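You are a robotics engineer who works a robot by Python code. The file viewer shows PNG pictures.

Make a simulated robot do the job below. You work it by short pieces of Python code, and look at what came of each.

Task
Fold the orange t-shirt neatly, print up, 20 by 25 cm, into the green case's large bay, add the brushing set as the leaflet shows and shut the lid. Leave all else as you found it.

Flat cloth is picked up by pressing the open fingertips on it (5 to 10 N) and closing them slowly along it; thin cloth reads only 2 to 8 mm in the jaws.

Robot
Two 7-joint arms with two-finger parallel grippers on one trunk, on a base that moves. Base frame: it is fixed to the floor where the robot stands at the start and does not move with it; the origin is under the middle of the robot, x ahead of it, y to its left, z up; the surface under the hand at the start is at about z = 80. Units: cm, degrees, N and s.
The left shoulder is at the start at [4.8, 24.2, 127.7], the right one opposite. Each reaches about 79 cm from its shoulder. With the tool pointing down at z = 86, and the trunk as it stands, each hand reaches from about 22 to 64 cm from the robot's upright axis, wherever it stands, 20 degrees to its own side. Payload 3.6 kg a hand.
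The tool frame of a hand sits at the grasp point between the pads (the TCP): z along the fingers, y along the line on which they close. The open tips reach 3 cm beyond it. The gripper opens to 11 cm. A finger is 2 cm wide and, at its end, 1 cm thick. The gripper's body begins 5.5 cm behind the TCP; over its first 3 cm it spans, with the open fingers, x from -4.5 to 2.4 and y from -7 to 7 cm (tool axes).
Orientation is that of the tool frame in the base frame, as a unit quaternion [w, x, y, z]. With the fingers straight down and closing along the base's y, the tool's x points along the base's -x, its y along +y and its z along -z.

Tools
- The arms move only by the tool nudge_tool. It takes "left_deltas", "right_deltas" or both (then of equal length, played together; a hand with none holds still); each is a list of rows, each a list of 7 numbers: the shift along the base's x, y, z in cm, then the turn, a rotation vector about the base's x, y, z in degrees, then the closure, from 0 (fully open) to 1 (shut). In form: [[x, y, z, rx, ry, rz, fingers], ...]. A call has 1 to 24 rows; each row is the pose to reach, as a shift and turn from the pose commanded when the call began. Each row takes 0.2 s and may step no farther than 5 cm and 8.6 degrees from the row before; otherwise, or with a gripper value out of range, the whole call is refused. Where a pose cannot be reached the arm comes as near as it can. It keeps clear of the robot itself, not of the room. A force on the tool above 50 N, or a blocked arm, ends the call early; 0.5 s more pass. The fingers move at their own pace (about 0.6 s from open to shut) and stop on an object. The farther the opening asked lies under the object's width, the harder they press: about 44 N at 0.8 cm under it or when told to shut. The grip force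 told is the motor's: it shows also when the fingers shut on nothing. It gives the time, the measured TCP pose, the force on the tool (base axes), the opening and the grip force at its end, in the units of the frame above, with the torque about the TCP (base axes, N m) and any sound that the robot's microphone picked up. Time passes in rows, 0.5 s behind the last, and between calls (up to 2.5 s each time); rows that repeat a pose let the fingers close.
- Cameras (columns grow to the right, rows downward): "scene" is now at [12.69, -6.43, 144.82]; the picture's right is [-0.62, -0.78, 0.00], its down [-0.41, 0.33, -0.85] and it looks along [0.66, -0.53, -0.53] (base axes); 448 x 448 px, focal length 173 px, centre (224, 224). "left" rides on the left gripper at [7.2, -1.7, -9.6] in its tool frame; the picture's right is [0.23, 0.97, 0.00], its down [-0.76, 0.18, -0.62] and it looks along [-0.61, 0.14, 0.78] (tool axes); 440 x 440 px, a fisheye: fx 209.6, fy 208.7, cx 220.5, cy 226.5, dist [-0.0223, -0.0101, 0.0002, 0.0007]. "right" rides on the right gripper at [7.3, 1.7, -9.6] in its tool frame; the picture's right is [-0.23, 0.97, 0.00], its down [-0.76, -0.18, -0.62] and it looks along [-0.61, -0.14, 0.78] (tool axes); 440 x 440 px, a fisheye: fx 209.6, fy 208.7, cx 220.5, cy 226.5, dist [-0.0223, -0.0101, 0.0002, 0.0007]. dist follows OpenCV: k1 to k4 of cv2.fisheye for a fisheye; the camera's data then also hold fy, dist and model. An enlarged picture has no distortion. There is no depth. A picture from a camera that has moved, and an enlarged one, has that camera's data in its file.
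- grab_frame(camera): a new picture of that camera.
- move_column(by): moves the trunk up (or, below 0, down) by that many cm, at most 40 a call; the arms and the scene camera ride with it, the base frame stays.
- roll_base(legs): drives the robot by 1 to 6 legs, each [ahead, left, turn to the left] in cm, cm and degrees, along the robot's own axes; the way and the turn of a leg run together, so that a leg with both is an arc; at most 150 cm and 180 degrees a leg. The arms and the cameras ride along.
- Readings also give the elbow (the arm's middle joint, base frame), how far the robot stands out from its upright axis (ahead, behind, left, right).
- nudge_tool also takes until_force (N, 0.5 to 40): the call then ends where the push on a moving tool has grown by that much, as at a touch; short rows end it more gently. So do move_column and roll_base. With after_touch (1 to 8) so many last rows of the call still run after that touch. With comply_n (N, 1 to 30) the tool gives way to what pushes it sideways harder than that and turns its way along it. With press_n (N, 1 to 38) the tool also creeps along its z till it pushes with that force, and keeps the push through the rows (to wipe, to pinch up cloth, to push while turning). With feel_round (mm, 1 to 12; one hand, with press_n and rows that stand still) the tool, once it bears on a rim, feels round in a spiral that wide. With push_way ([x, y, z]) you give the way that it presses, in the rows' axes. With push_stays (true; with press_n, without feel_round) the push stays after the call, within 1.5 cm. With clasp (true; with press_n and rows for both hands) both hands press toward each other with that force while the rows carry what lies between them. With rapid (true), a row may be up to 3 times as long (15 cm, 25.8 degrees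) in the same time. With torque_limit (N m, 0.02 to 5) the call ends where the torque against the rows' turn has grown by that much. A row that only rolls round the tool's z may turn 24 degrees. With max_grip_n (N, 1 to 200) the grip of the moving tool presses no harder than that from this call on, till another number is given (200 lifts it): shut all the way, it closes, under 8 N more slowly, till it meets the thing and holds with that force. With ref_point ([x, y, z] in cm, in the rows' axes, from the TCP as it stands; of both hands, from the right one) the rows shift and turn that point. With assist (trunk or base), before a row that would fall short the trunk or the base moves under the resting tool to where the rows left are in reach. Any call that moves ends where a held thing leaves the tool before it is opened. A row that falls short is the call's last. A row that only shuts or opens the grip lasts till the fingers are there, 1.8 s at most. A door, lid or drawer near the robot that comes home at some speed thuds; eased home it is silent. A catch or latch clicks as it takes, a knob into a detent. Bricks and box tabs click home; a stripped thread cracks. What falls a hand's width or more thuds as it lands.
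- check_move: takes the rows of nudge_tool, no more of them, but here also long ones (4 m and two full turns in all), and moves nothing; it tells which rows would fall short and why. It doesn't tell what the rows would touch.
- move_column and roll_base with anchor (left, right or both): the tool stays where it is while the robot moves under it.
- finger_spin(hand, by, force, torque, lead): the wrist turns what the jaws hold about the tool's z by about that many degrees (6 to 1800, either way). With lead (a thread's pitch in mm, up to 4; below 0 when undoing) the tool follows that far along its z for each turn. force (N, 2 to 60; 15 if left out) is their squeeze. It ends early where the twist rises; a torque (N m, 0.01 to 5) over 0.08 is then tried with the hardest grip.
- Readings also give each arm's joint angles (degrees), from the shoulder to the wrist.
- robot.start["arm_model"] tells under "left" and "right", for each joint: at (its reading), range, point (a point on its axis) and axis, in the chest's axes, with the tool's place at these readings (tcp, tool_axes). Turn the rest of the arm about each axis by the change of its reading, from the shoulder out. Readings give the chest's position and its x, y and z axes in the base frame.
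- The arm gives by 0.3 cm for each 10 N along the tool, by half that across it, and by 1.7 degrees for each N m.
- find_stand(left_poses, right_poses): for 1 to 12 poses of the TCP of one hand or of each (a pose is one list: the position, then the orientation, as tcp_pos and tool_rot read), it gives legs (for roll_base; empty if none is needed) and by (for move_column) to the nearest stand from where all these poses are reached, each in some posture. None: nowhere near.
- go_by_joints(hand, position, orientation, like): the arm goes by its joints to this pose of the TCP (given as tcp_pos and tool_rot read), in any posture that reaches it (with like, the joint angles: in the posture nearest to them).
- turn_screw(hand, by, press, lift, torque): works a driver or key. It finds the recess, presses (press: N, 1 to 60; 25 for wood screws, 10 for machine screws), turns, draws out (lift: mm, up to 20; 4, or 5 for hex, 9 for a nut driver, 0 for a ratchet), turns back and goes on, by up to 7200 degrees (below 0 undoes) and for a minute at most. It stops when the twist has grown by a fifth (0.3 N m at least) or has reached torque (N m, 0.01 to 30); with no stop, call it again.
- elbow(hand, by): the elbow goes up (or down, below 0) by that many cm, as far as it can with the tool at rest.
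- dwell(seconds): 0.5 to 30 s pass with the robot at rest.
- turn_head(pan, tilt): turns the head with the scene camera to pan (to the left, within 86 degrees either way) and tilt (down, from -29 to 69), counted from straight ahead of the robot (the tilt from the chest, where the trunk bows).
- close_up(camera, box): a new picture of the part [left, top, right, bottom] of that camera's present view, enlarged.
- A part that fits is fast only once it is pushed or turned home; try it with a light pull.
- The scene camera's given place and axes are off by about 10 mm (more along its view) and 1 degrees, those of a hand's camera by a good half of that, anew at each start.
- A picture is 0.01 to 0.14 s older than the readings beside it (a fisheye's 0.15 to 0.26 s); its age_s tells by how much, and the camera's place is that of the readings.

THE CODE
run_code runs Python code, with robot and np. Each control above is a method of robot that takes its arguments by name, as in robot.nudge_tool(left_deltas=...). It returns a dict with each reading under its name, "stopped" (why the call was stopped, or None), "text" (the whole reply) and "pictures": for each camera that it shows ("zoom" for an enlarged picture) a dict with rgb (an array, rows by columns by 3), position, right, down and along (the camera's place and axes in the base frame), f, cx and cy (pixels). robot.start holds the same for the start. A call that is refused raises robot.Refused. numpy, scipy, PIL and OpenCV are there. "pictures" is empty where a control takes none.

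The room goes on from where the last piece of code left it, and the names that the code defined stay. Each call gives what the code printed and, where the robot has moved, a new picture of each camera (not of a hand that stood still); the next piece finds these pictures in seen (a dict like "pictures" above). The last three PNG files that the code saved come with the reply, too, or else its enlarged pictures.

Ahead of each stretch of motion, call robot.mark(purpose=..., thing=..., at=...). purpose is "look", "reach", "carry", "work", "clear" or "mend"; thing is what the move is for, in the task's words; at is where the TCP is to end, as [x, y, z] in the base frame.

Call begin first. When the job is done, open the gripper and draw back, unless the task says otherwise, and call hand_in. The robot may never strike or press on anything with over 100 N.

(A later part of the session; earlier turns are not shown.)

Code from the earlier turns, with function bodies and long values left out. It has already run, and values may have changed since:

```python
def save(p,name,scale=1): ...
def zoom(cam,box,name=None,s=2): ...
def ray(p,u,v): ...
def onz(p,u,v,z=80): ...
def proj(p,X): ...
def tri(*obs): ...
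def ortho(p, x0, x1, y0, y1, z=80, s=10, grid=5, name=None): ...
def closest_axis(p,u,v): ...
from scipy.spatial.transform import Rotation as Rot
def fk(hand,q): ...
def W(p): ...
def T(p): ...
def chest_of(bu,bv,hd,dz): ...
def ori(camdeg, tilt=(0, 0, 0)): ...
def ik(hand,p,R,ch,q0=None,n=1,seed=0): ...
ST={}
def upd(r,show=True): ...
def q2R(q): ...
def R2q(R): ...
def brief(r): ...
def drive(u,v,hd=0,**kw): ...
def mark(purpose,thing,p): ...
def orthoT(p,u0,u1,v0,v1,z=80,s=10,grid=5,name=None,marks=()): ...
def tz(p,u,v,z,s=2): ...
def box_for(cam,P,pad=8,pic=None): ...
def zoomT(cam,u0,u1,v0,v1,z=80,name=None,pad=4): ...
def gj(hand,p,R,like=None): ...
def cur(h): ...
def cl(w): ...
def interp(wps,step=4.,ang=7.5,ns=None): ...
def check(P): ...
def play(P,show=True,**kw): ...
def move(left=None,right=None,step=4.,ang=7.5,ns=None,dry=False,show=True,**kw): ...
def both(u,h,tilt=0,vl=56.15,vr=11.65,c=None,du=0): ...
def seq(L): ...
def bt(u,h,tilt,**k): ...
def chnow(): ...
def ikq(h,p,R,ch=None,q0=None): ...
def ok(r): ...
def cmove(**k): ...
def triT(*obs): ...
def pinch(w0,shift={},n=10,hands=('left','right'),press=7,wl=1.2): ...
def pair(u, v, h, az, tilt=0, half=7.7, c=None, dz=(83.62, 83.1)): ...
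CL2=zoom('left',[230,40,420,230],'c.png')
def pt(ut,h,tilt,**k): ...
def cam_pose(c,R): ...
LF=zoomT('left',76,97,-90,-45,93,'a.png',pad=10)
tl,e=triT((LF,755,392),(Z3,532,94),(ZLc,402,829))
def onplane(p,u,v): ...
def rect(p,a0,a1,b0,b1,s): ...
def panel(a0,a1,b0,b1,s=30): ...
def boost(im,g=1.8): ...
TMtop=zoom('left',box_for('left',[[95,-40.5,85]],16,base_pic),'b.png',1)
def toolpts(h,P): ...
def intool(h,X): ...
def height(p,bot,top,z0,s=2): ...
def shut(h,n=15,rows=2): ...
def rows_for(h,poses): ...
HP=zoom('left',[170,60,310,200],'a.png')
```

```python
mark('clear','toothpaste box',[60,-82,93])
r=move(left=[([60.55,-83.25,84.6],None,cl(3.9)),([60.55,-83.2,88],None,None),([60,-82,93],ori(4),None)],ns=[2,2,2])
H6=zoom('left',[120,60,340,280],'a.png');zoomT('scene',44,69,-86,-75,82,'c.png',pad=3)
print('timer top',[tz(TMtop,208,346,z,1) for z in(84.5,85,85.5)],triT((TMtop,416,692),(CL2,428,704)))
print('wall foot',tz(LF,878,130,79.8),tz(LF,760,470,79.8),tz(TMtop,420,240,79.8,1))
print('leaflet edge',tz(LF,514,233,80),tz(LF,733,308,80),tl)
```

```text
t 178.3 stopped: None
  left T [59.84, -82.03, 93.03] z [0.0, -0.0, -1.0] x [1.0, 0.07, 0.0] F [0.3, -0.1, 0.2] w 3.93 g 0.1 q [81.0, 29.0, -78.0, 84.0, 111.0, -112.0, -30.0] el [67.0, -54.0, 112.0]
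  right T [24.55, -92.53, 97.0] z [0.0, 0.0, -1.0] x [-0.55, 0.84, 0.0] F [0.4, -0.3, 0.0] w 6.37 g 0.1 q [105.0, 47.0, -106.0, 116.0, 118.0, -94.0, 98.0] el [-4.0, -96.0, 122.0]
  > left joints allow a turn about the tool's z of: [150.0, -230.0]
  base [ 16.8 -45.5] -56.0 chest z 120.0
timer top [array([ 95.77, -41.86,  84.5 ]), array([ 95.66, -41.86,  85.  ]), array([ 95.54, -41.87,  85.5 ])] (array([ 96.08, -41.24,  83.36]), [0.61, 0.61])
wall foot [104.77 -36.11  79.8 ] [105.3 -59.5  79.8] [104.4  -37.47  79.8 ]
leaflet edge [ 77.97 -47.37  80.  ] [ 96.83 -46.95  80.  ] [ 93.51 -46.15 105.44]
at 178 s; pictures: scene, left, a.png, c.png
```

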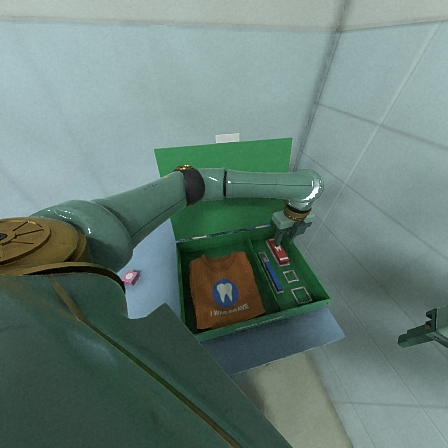

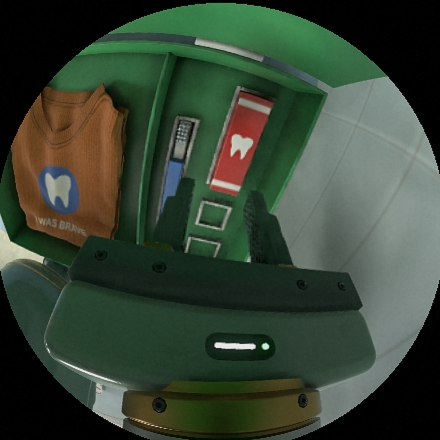

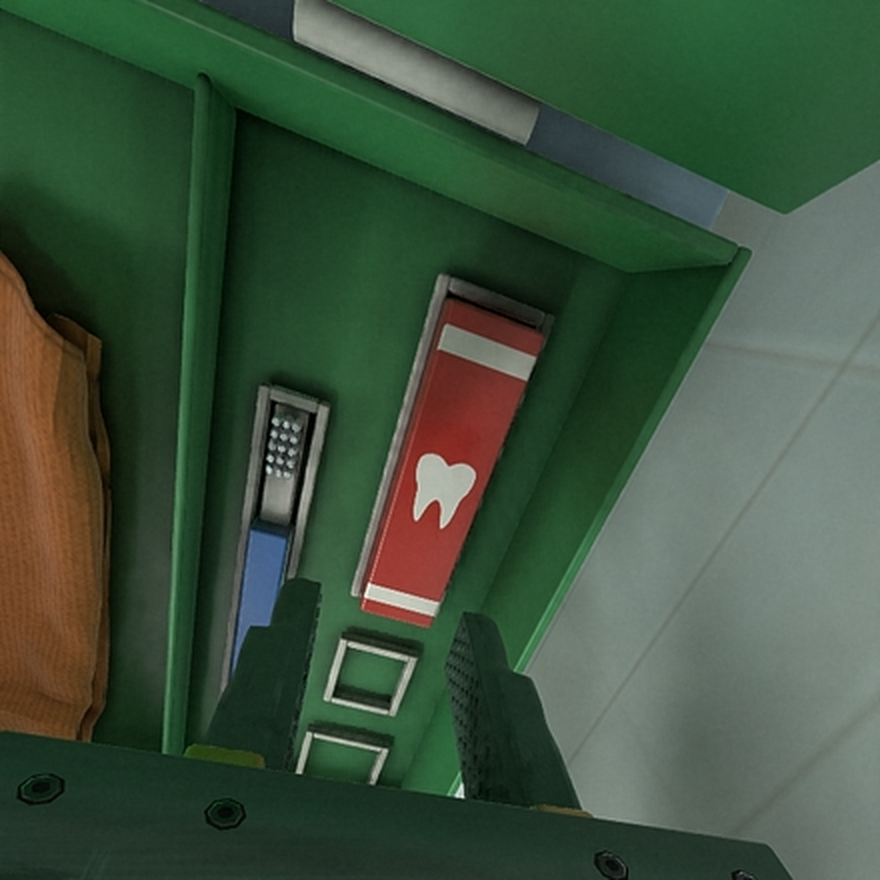

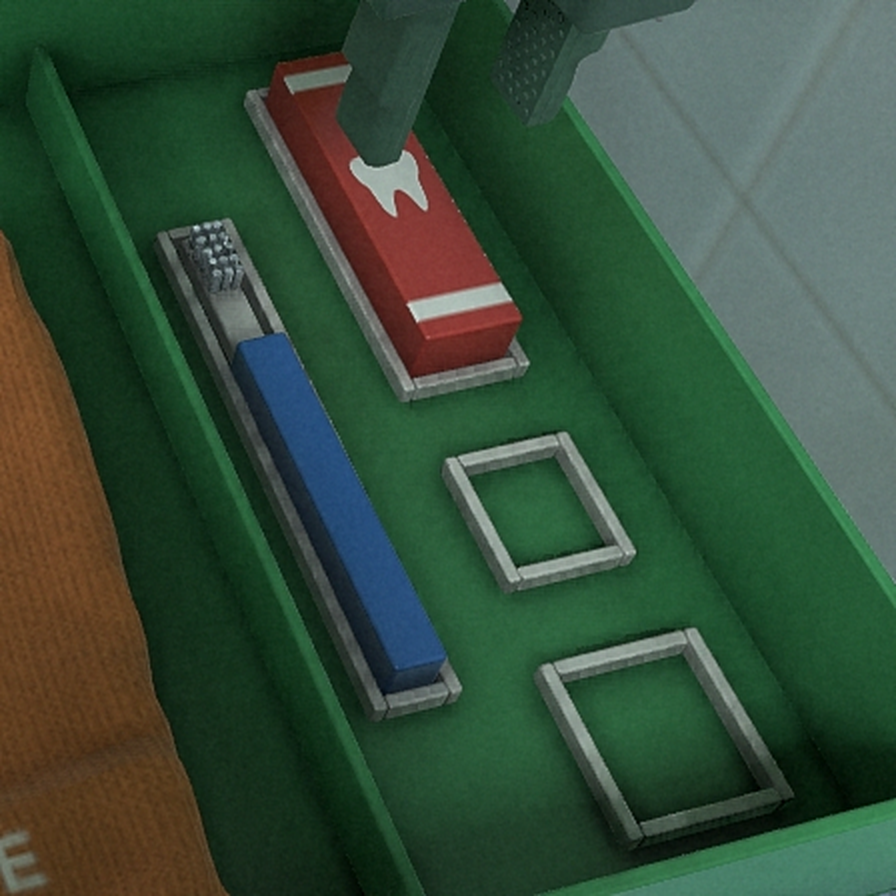

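```python
def lean(az,t): return ori(az)@Rot.from_euler('y',-t,degrees=True).as_matrix()
for z in(80.8,):
    P=np.array([tz(H6,*uv,z) for uv in[(341,638),(418,653),(394,716),(325,700)]]);print('timer cradle',P,P.mean(0))
Rt=lean(108,15);tm=np.array([95.6,-41.4,83.5]);gt=tm-1.7*Rt[:,2];hv=gt-6.5*Rt[:,2];print(gt,hv)
mark('reach','sand timer',gt)
r=cmove(left=[([61,-64,95.5],ori(25),cl(5)),([66,-46,95.5],lean(55,3),None),([74,-36,95],lean(80,8),None),([86,-35,94],lean(100,13),None),(hv,Rt,None)],step=4.5)
PT=zoom('left',[150,90,310,250],'a.png');zoomT('scene',85,102,-50,-32,92,'c.png',pad=14);
```

```text
timer cradle [[ 53.85 -81.52  80.8 ]
 [ 54.12 -85.32  80.8 ]
 [ 49.98 -85.39  80.8 ]
 [ 49.97 -81.62  80.8 ]] [ 51.98 -83.46  80.8 ]
[ 95.46 -40.98  85.14] [ 94.94 -39.38  91.42]
CHECK 20 rows: every row is in reach
t 182.8 stopped: None
  left T [94.99, -39.3, 91.45] z [0.07, -0.25, -0.97] x [-0.3, 0.92, -0.26] F [0.2, 0.5, 0.5] w 4.83 g 0.0 q [79.0, 89.0, -91.0, 65.0, 130.0, -72.0, -26.0] el [68.0, -23.0, 119.0]
  right T [24.57, -92.52, 97.01] z [0.0, 0.0, -1.0] x [-0.55, 0.84, 0.0] F [0.2, -0.6, 0.1] w 6.37 g 0.1 q [105.0, 47.0, -106.0, 116.0, 118.0, -94.0, 98.0] el [-4.0, -96.0, 122.0]
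  > left joints allow a turn about the tool's z of: [140.0, -190.0]
  base [ 16.8 -45.6] -56.0 chest z 119.99
at 183 s; pictures: scene, left, a.png, c.png
```

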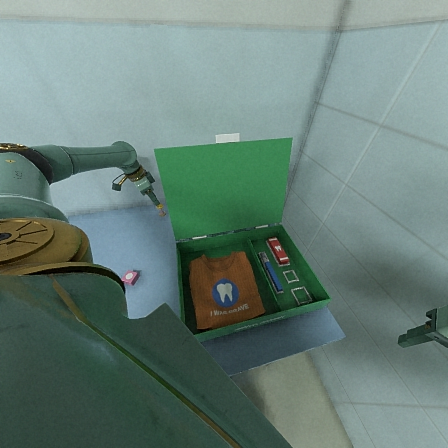

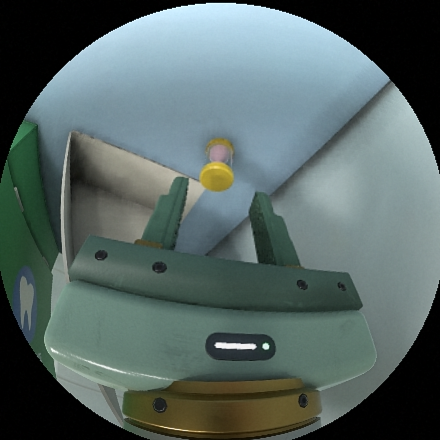

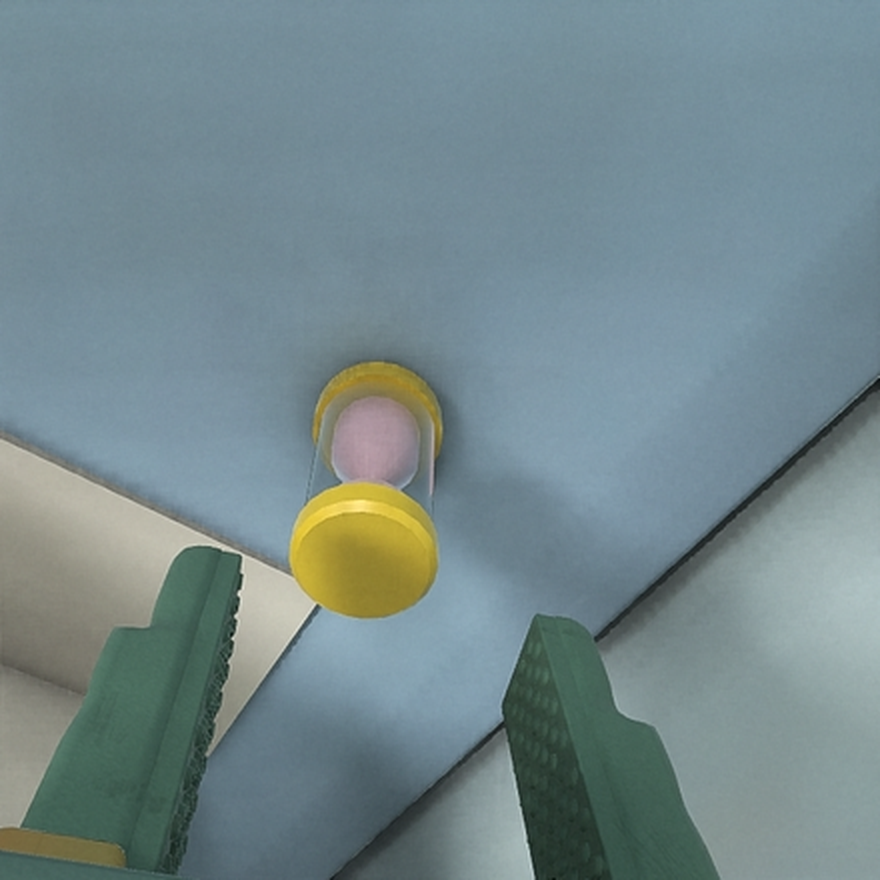

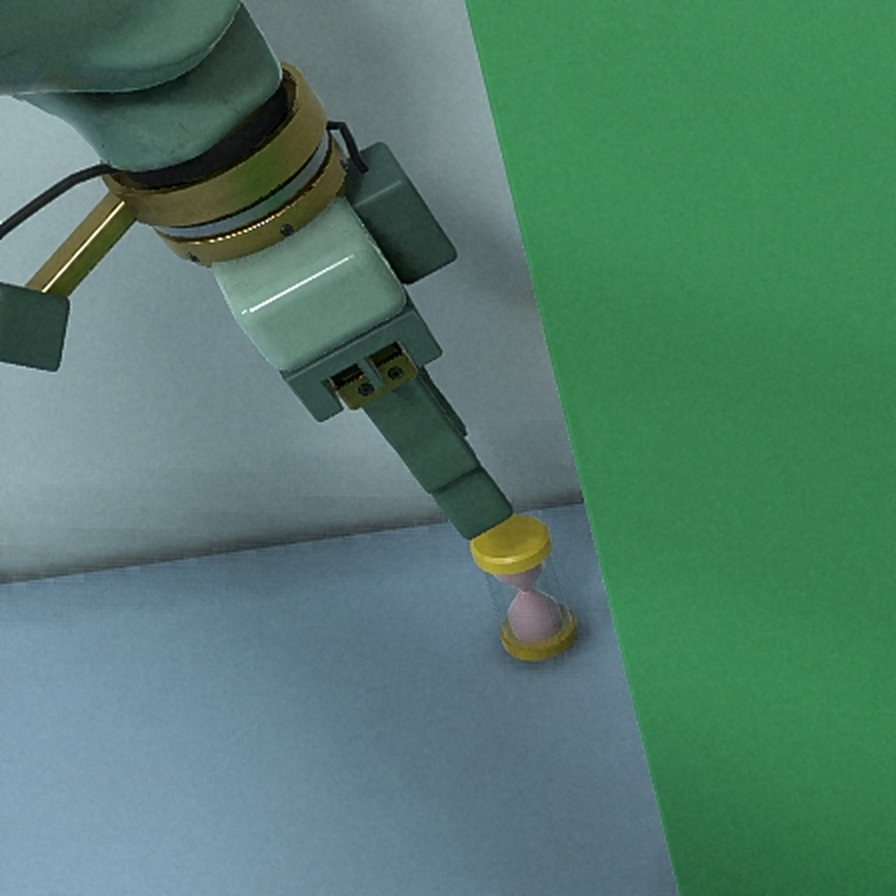

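```python
PS=zoomT('scene',85,102,-50,-32,92,None,pad=14)
print('top',triT((PT,364,563),(TMtop,416,692)),triT((PT,364,563),(PS,512,539)))
for z in(79.8,80.2):
    l,r_=tz(PT,313,428,z+.3),tz(PT,443,430,z+.3);c=(l+r_)/2;print('base',z,c,np.linalg.norm(l-r_),'front',tz(PT,378,361,z))
for z in(84.5,85,85.5):
    l,r_=tz(PT,290,555,z-.2),tz(PT,439,560,z-.2);print('top',z,tz(PT,364,563,z),np.linalg.norm(l-r_))
print('wall',tz(PT,878,385,80),tz(PT,600,640,80))
```

```text
top (array([ 95.79, -41.86,  84.33]), [0.02, 0.02]) (array([ 95.4 , -40.99,  85.61]), [0.12, 0.12])
base 79.8 [ 95.57 -41.53  80.1 ] 3.0079251293837537 front [ 94.81 -40.28  79.8 ]
base 80.2 [ 95.46 -41.3   80.5 ] 2.9434119898795497 front [ 94.72 -40.08  80.2 ]
top 84.5 [ 95.7  -41.73  84.5 ] 3.0644967983263123
top 85 [ 95.52 -41.34  85.  ] 2.958458846827131
top 85.5 [ 95.34 -40.95  85.5 ] 2.852420895327953
wall [104.05 -34.8   80.  ] [104.37 -43.83  80.  ]
at 183 s; pictures: 371_zoom.png
```

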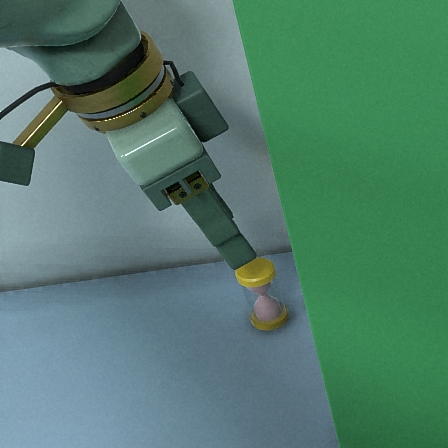

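```python
tm=np.array([95.5,-41.35,83.4]);gt=tm-1.7*Rt[:,2]
r=move(left=[(gt-2.5*Rt[:,2],Rt,cl(4.4)),(gt,None,None)],ns=[2,2])
shut('left',10)
GT=zoom('left',[150,90,310,250],'a.png');zoomT('scene',90,100,-46,-36,85,'c.png',pad=8);
```

```text
t 184.0 stopped: None
  left T [95.37, -40.94, 85.04] z [0.08, -0.25, -0.97] x [-0.3, 0.92, -0.26] F [0.1, 1.0, 0.6] w 4.52 g 0.0 q [71.0, 81.0, -94.0, 57.0, 134.0, -61.0, -34.0] el [70.0, -26.0, 116.0]
  right T [24.57, -92.52, 97.0] z [0.0, 0.0, -1.0] x [-0.55, 0.84, 0.0] F [0.4, -0.5, -0.3] w 6.37 g 0.0 q [105.0, 47.0, -106.0, 116.0, 118.0, -94.0, 98.0] el [-4.0, -96.0, 122.0]
  > left joints allow a turn about the tool's z of: [140.0, -210.0]
  base [ 16.8 -45.6] -56.0 chest z 119.99
t 185.5 stopped: None
  left T [95.36, -40.99, 85.04] z [0.08, -0.25, -0.97] x [-0.3, 0.92, -0.26] F [0.2, 0.3, 0.4] w 2.91 g 7.1 q [71.0, 81.0, -94.0, 57.0, 133.0, -61.0, -34.0] el [70.0, -26.0, 116.0]
  right T [24.57, -92.51, 97.01] z [0.0, 0.0, -1.0] x [-0.55, 0.84, 0.0] F [0.4, -0.4, -0.2] w 6.37 g 0.1 q [105.0, 47.0, -106.0, 116.0, 118.0, -94.0, 98.0] el [-4.0, -96.0, 122.0]
  > left_mean force: [0.06, 0.54, 0.58]
  > right_mean force: [0.37, -0.49, -0.08]
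  > left joints allow a turn about the tool's z of: [140.0, -210.0]
  base [ 16.8 -45.5] -56.0 chest z 119.99
at 186 s; pictures: scene, left, a.png, c.png
```

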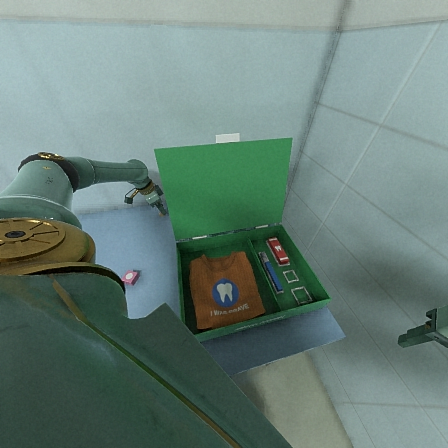

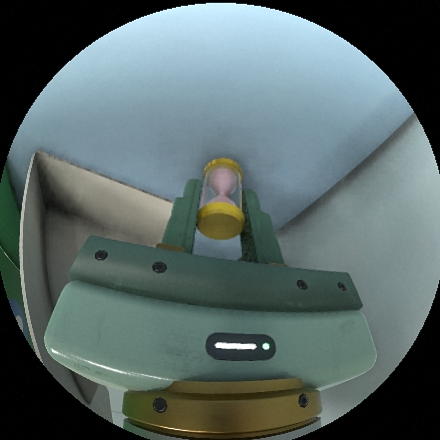

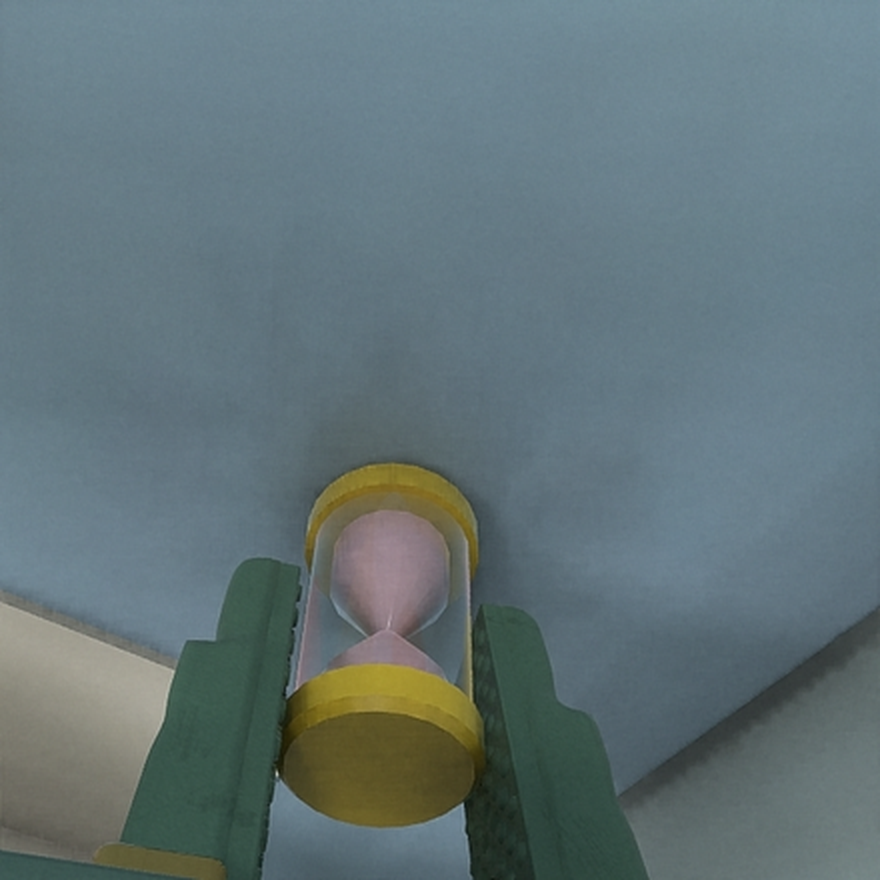

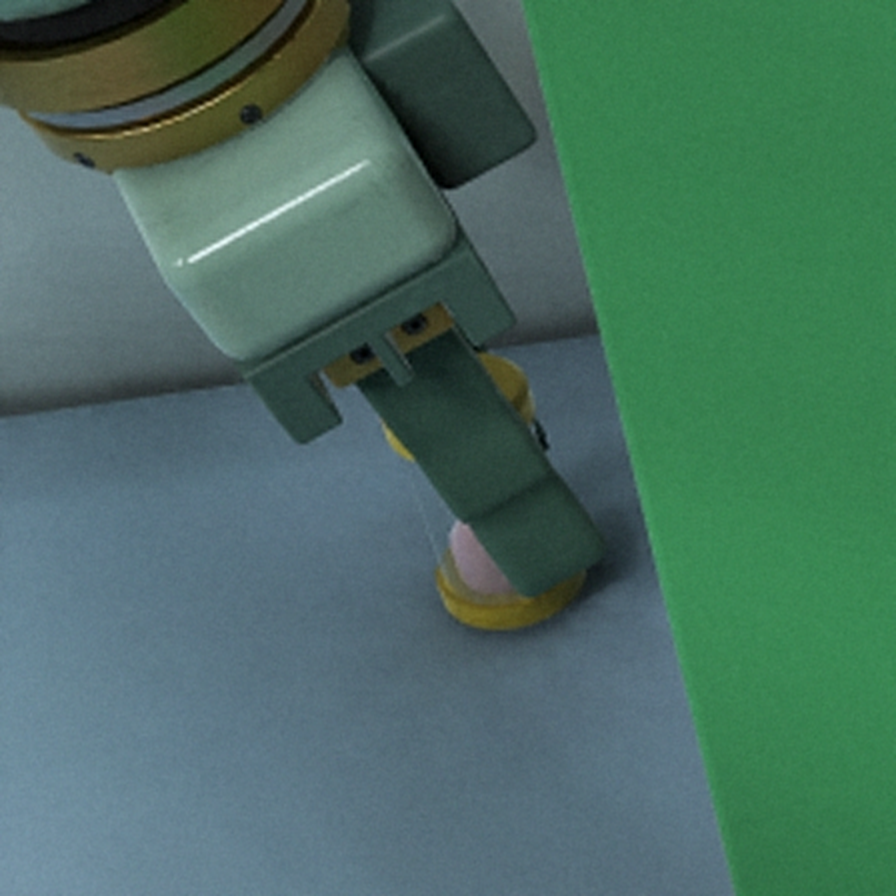

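```python
X,e=triT((GT,378,770),(PT,364,563));print('top',X,e,intool('left',X))
for z in(80.0,80.3):
    l,r_=tz(GT,305,540,z+.3),tz(GT,479,548,z+.3);c=(l+r_)/2;print('base',z,c,np.linalg.norm(l-r_),intool('left',c))
Rp=lean(90,15)
mark('carry','sand timer to its cradle',[51.95,-82.95,85.5])
r=cmove(left=[([95,-40,89.5],None,None),([92,-37,93],None,None),([84,-35,95],lean(104,15),None),([73,-37,95.5],lean(100,15),None),([64.5,-47,95.5],lean(96,15),None),([57,-64,95],lean(92,15),None),([52.5,-80,93.5],Rp,None),([51.95,-82.9,90.5],None,None),([51.95,-82.95,87.6],None,None)],step=4.5)
HT=zoom('left',[160,100,300,240],'a.png');SS=zoomT('scene',47,57,-87,-80,83,'c.png',pad=4)
orthoT(HT,44,60,-90,-76,80.8,45,grid=2,name='b.png');
```

```text
top [ 95.68 -41.53  84.7 ] [0.07, 0.07] [-0.51  0.14  0.49]
base 80.0 [ 95.48 -41.09  80.3 ] 2.929018037870463 [1.1  0.07 4.61]
base 80.3 [ 95.36 -40.87  80.6 ] 2.856156892649809 [1.25 0.03 4.26]
CHECK 23 rows: left hand would fall short: row 13, 14 (row 13: joint 4 at its end (1 is at the shoulder); short by 2.5 cm and 1.0 degrees; another posture of the arm reaches the last pose; with assist the robot looks for a place from which the rows are in reach)
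Traceback (most recent call last):
  File "code87", line 6, in <module>
    r=cmove(left=[([95,-40,89.5],None,None),([92,-37,93],None,None),([84,-35,95],lean(104,15),None),([73,-37,95.5],lean(100,15),None),([64.5,-47,95.5],lean(96,15),None),([57,-64,95],lean(92,15),None),([52.5,-80,93.5],Rp,None),([51.95,-82.9,90.5],None,None),([51.95,-82.95,87.6],None,None)],step=4.5)
  File "code21", line 5, in cmove
    if not ok(move(dry=True,**kk)): raise RuntimeError('would fall short')
                                    ^^^^^^^^^^^^^^^^^^^^^^^^^^^^^^^^^^^^^^
RuntimeError: would fall short
at 186 s; pictures: scene
```

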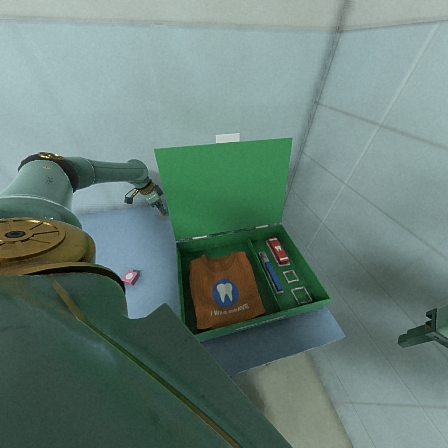

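```python
r=cmove(left=[([95,-40,89.5],None,None),([92,-37,93],None,None),([84,-35,94.5],lean(104,15),None),([73,-37,94.5],lean(95,15),None),([66.3,-45,94.5],lean(80,15),None),([63.5,-55,94.5],lean(78,15),None),([58.5,-67,94.5],lean(83,15),None),([52.5,-80,93.5],Rp,None),([51.95,-82.9,90.5],None,None),([51.95,-82.95,87.6],None,None)],step=4.5)
HT=zoom('left',[160,100,300,240],'a.png');SS=zoomT('scene',47,57,-87,-80,83,'c.png',pad=4)
orthoT(HT,44,60,-90,-76,80.8,45,grid=2,name='b.png');
```

```text
CHECK 24 rows: every row is in reach
t 190.8 stopped: None
  left T [51.91, -82.96, 87.55] z [-0.0, -0.26, -0.97] x [0.0, 0.97, -0.26] F [0.2, 0.2, 0.2] w 2.91 g 7.6 q [78.0, 29.0, -89.0, 98.0, 87.0, -85.0, 62.0] el [66.0, -53.0, 110.0]
  right T [24.55, -92.51, 97.02] z [0.0, 0.0, -1.0] x [-0.55, 0.84, 0.0] F [0.3, -0.4, -0.1] w 6.37 g 0.0 q [105.0, 47.0, -106.0, 116.0, 118.0, -94.0, 97.0] el [-4.0, -96.0, 122.0]
  > left joints allow a turn about the tool's z of: [230.0, -110.0]
  base [ 16.8 -45.5] -56.0 chest z 120.05
at 191 s; pictures: scene, left, a.png, c.png, b.png
```

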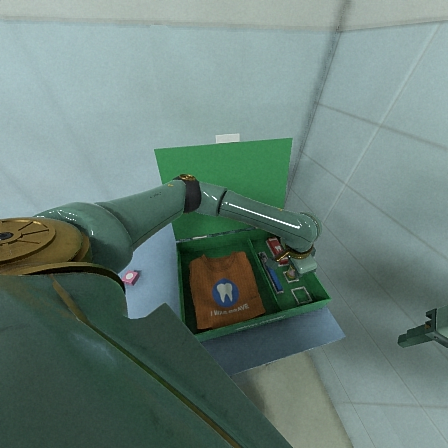

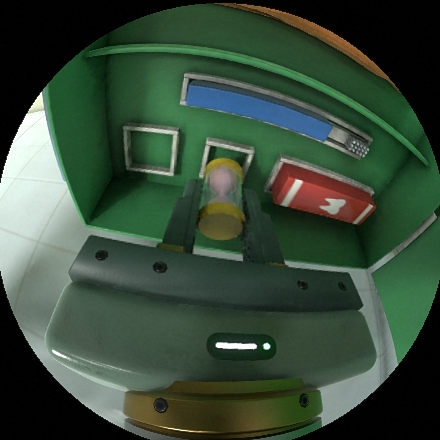

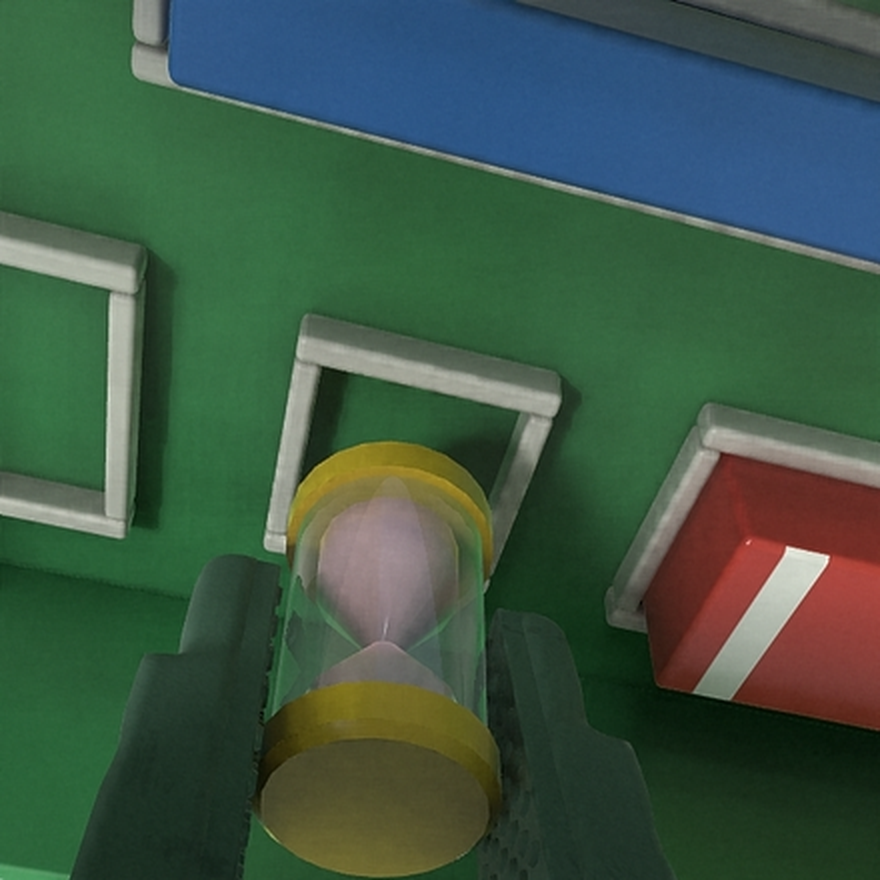

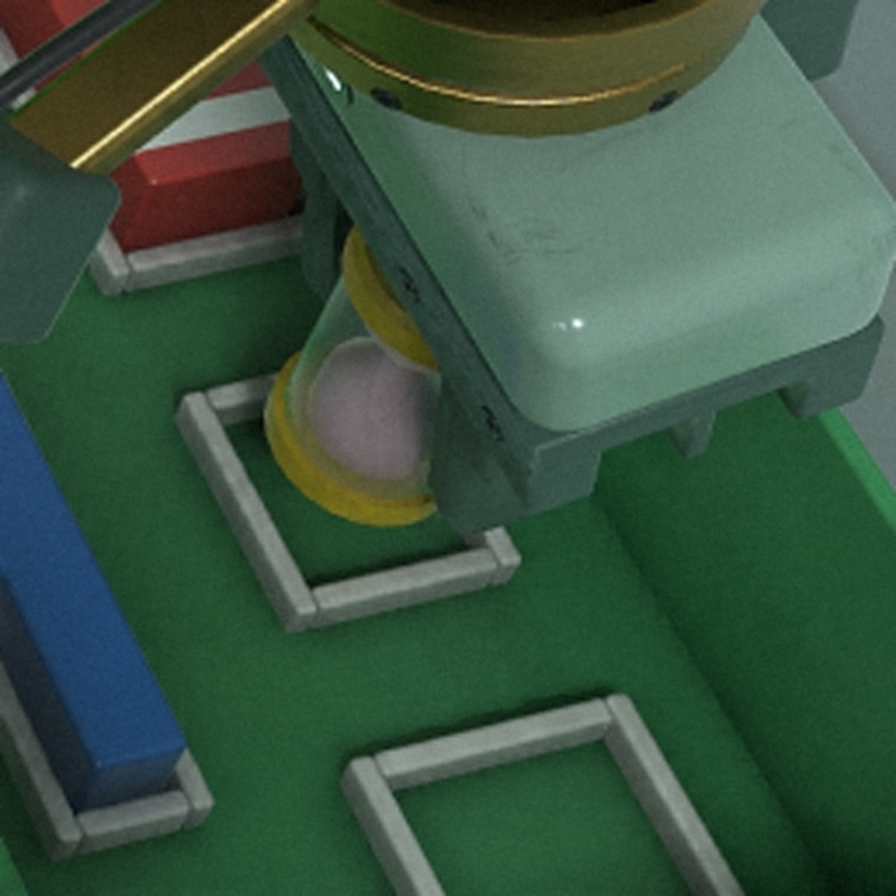

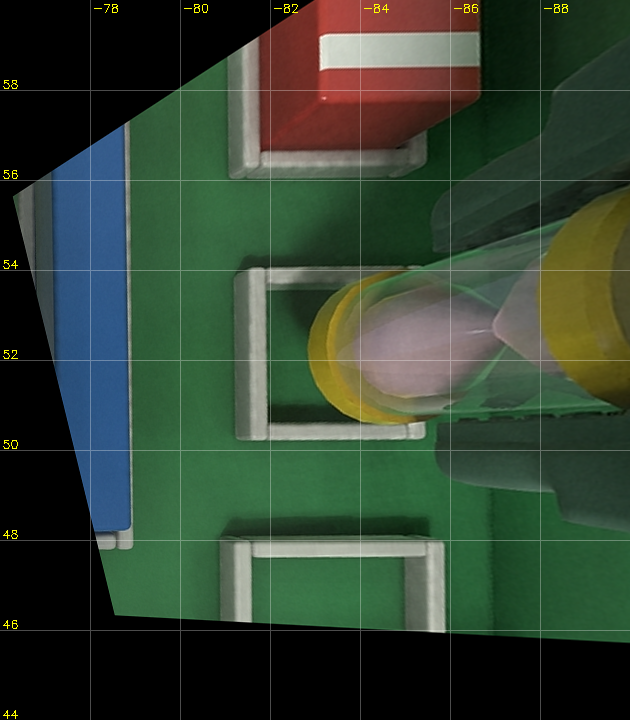

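```python
r=move(left=[([52.08,-83.17,86.7],Rp,None),([52.08,-83.17,84.9],None,None)],ns=[2,6],until_force=3.5)
print(ST['left_ft_torque'])
HT=zoom('left',[160,100,300,240],'a.png');SS=zoomT('scene',47,57,-87,-80,83,'c.png',pad=4)
```

```text
t 193.0 stopped: stopped in row 8 (left hand): the force on the tool changed by as much as was asked; the commanded pose now lies on the row's line, as far along as the tool got
  left T [52.07, -83.16, 85.36] z [0.01, -0.26, -0.97] x [0.0, 0.97, -0.26] F [0.5, -0.2, 0.5] w 2.93 g 7.7 q [75.0, 28.0, -89.0, 95.0, 84.0, -83.0, 60.0] el [66.0, -53.0, 109.0]
  right T [24.55, -92.52, 97.0] z [0.0, 0.0, -1.0] x [-0.55, 0.84, 0.0] F [0.1, -0.5, -0.3] w 6.37 g 0.0 q [105.0, 47.0, -106.0, 116.0, 118.0, -94.0, 97.0] el [-4.0, -96.0, 122.0]
  > left joints allow a turn about the tool's z of: [230.0, -110.0]
  > stopped in row 8 (left hand): the force on the tool changed by as much as was asked; the commanded pose now lies on the row's line, as far along as the tool got
  base [ 16.8 -45.6] -56.0 chest z 120.04
[-0.07, 0.05, 0.0]
at 193 s; pictures: scene, left, a.png, c.png
```

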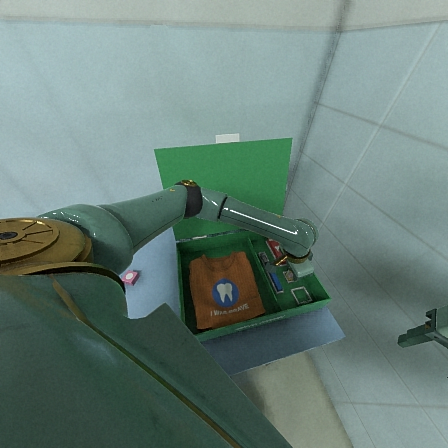

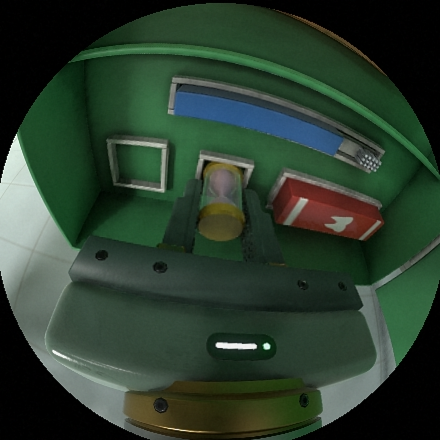

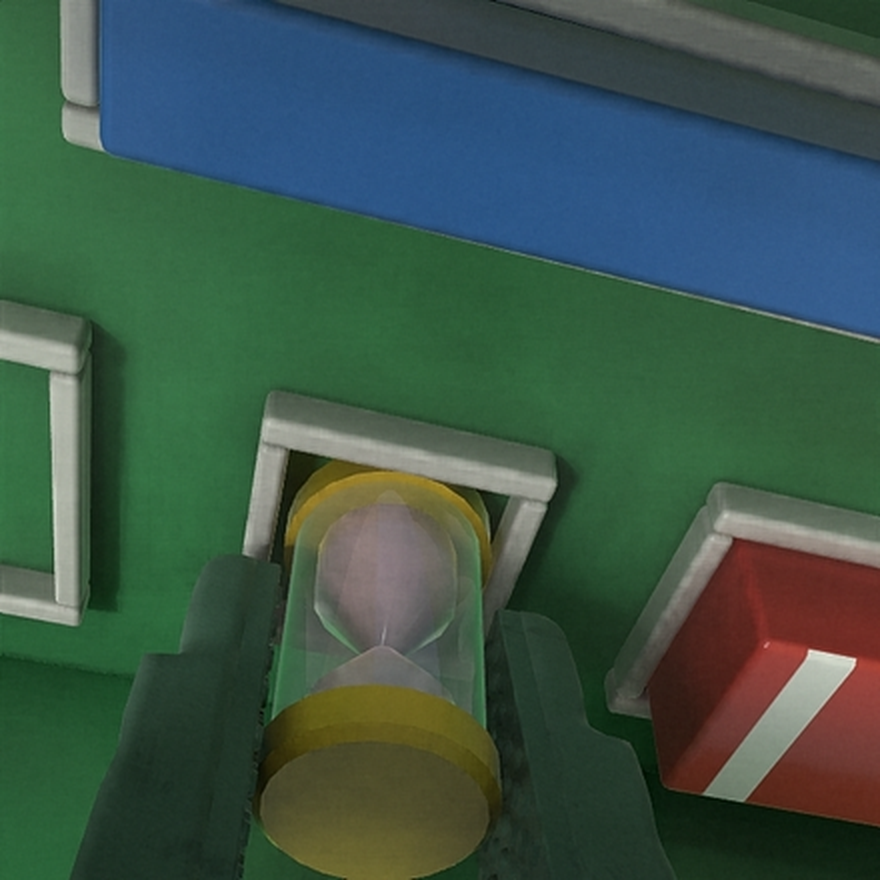

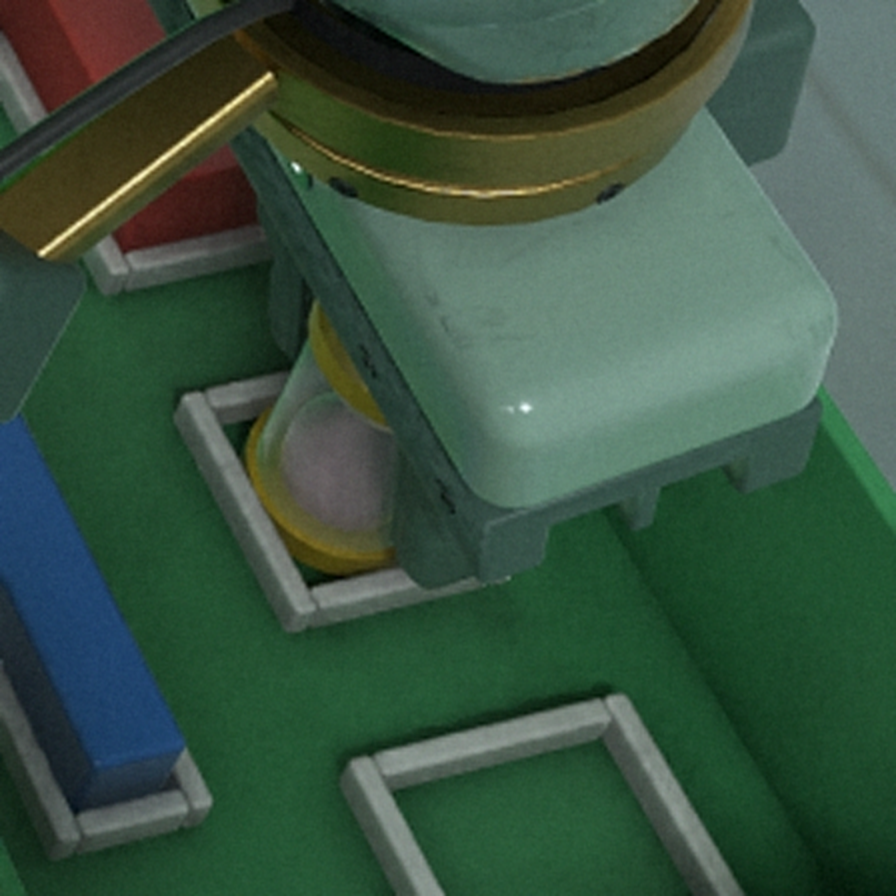

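```python
r=robot.grab_frame(camera='scene');save(r['pictures']['scene'],'s.png',2)
r=robot.grab_frame(camera='left');save(r['pictures']['left'],'l.png',2)
z=zoomT('scene',38,75,-90,-25,82,'z.png')
```

```text
at 193 s; pictures: s.png, l.png, z.png
```

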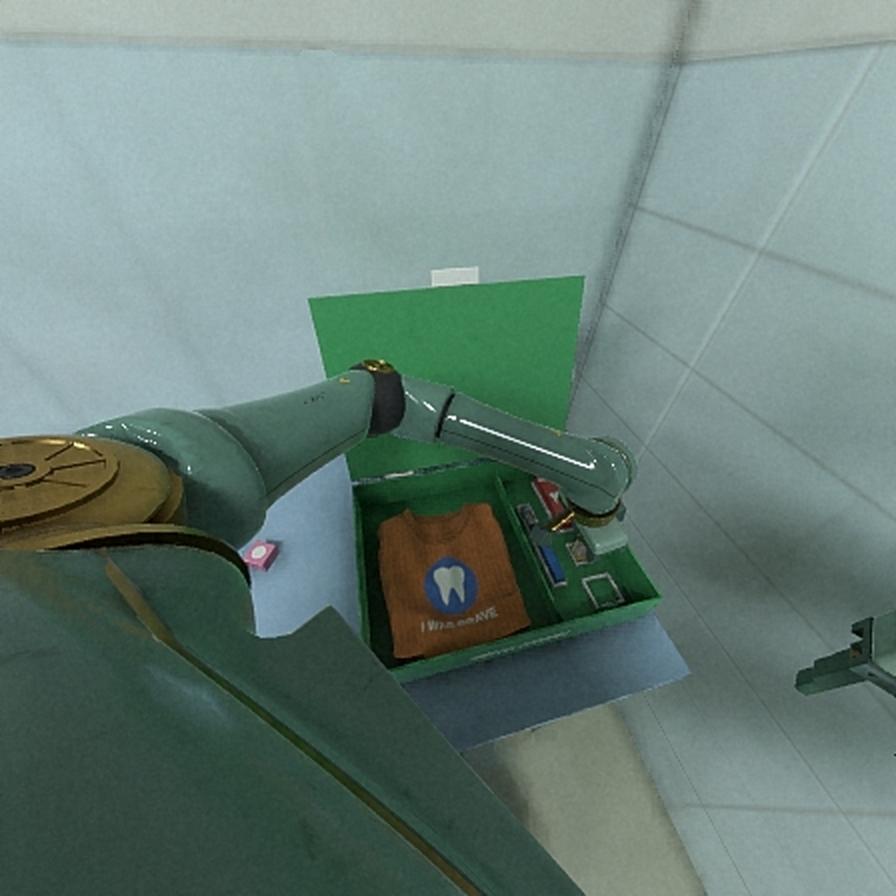

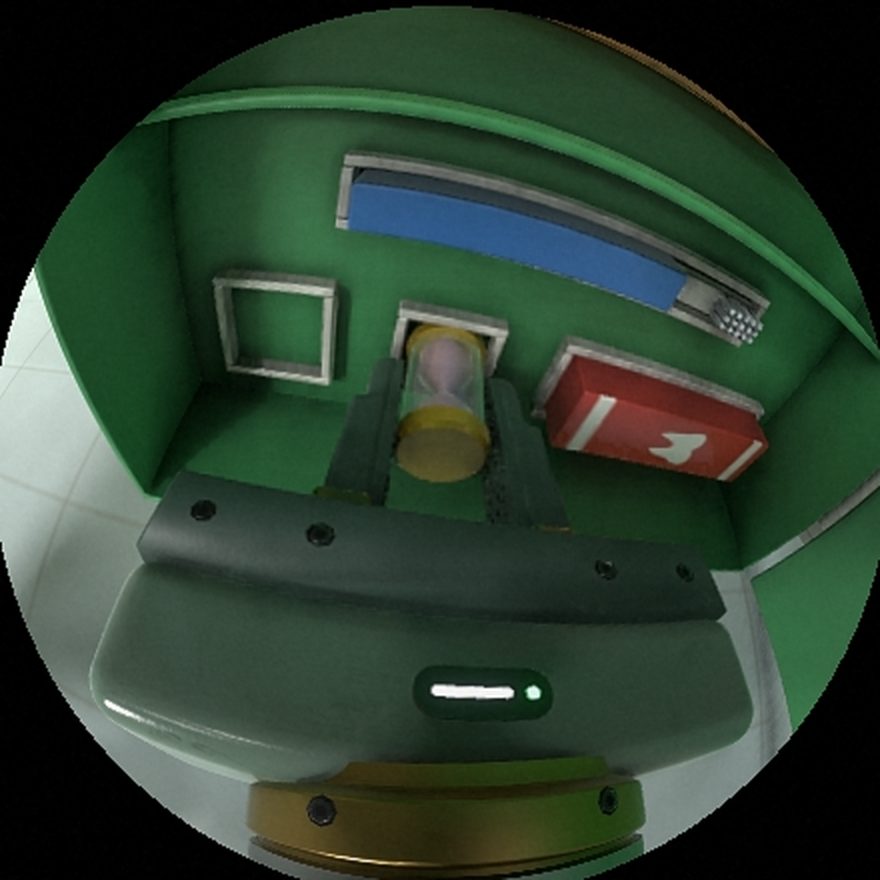

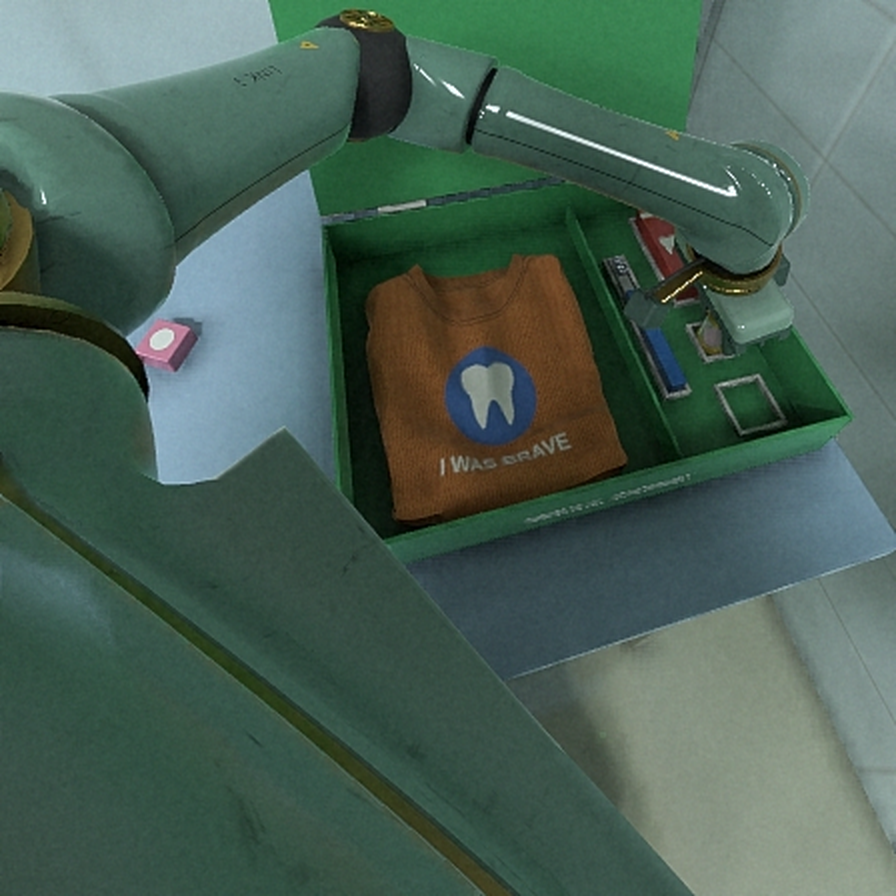

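```python
p0,R0=cur('left');print(p0,R0.round(2))
Rf=lean(62.5,10)
q=ST['left_joint angles']
for p,R in [((52.07,-83.16,92.5),R0),((57,-62,93),lean(80,13)),((62,-44,92.5),lean(70,11)),((64,-31.05,89.5),Rf),((64,-31.05,84.1),Rf),((63.5,-35,92),Rf),((58,-55,93),lean(75,10)),((45.6,-83.4,92),lean(90,10)),((45.6,-83.4,84.4),lean(90,10))]:
    e,q,el=ikq('left',p,R,q0=q);print(p,e,q,el)
wp=[(None,None,cl(3.9)),((52.07,-83.16,91.5),None,None),((57,-64,93),lean(80,13),cl(5)),((62.5,-43,92.5),lean(68,11),cl(6)),((64,-31.05,89.5),Rf,cl(6))]
move(left=wp,dry=True)
```

```text
[ 52.07 -83.16  85.36] [[ 0.    1.    0.01]
 [ 0.97  0.   -0.26]
 [-0.26  0.01 -0.97]]
(52.07, -83.16, 92.5) 0.0 [83.0, 30.0, -88.0, 100.0, 94.0, -90.0, 65.0] [67.0, -54.0, 113.0]
(57, -62, 93) 0.0 [79.0, 70.0, -89.0, 137.0, 93.0, -85.0, 50.0] [71.0, -33.0, 116.0]
(62, -44, 92.5) 0.0 [79.0, 112.0, -99.0, 144.0, 95.0, -69.0, -2.0] [61.0, -14.0, 122.0]
(64, -31.05, 89.5) 0.0 [72.0, 130.0, -108.0, 134.0, 100.0, -54.0, -48.0] [53.0, -10.0, 127.0]
(64, -31.05, 84.1) 0.0 [74.0, 122.0, -119.0, 128.0, 89.0, -45.0, -45.0] [56.0, -11.0, 124.0]
(63.5, -35, 92) 0.0 [70.0, 127.0, -99.0, 139.0, 101.0, -59.0, -37.0] [55.0, -11.0, 127.0]
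(58, -55, 93) 0.0 [80.0, 84.0, -93.0, 144.0, 94.0, -83.0, 37.0] [70.0, -26.0, 118.0]
(45.6, -83.4, 92) 0.0 [88.0, 20.0, -95.0, 99.0, 100.0, -91.0, 74.0] [64.0, -58.0, 115.0]
(45.6, -83.4, 84.4) 0.0 [80.0, 18.0, -98.0, 93.0, 89.0, -84.0, 70.0] [63.0, -58.0, 110.0]
CHECK 18 rows: every row is in reach
at 193 s; pictures: scene
```

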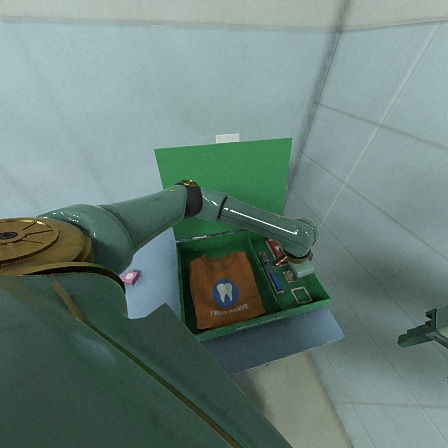

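```python
mark('clear','timer',(52.07,-83.16,91.5))
r=move(left=[(None,None,cl(3.9)),((52.07,-83.16,91.5),None,None)],ns=[2,3])
save(r['pictures']['left'],'l0.png',2)
if not r['stopped']:
    mark('reach','floss',(64,-31.05,89.5))
    r=cmove(left=[((57,-64,93),lean(80,13),cl(5)),((62.5,-43,92.5),lean(68,11),cl(6)),((64,-31.05,89.5),Rf,cl(6))])
    pl=zoomT('left',58,70,-37,-25,81,'z.png')
    orthoT(pl,58,70,-37,-25,81.9,s=60,grid=2,name='o.png')
```

```text
t 194.7 stopped: None
  left T [52.12, -83.18, 91.53] z [0.01, -0.26, -0.97] x [0.0, 0.97, -0.26] F [0.1, 0.6, 0.6] w 3.91 g 0.0 q [82.0, 30.0, -88.0, 100.0, 92.0, -90.0, 64.0] el [67.0, -53.0, 112.0]
  right T [24.54, -92.53, 96.99] z [0.0, 0.0, -1.0] x [-0.55, 0.84, 0.0] F [-0.1, -0.4, -0.3] w 6.37 g 0.0 q [105.0, 47.0, -106.0, 116.0, 118.0, -94.0, 97.0] el [-4.0, -96.0, 122.0]
  > left joints allow a turn about the tool's z of: [230.0, -100.0]
  base [ 16.8 -45.5] -56.0 chest z 120.05
Traceback (most recent call last):
  File "code93", line 3, in <module>
    save(r['pictures']['left'],'l0.png',2)
         ~~~~~~~~~~~~~^^^^^^^^
KeyError: 'left'
at 195 s; pictures: scene, left
```

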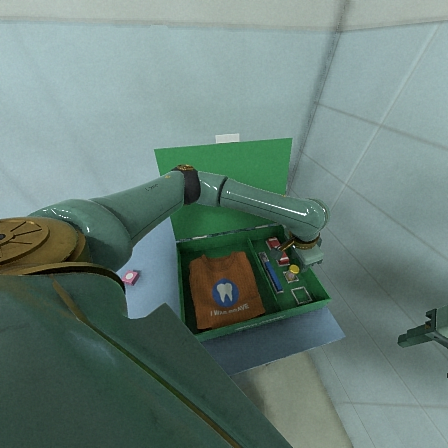

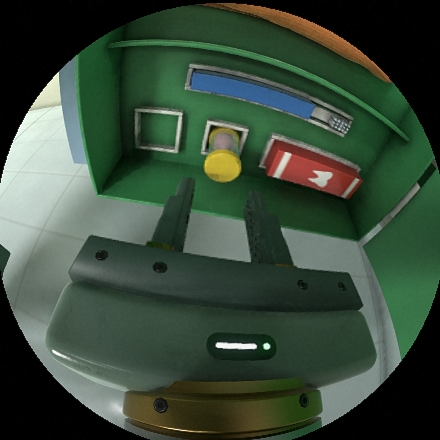

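```python
pc=zoomT('left',40,57,-89,-77,81,'z.png')
orthoT(pc,40,56,-90,-76,80.8,s=55,grid=2,name='o.png');
```

```text
at 195 s; pictures: z.png, o.png
```

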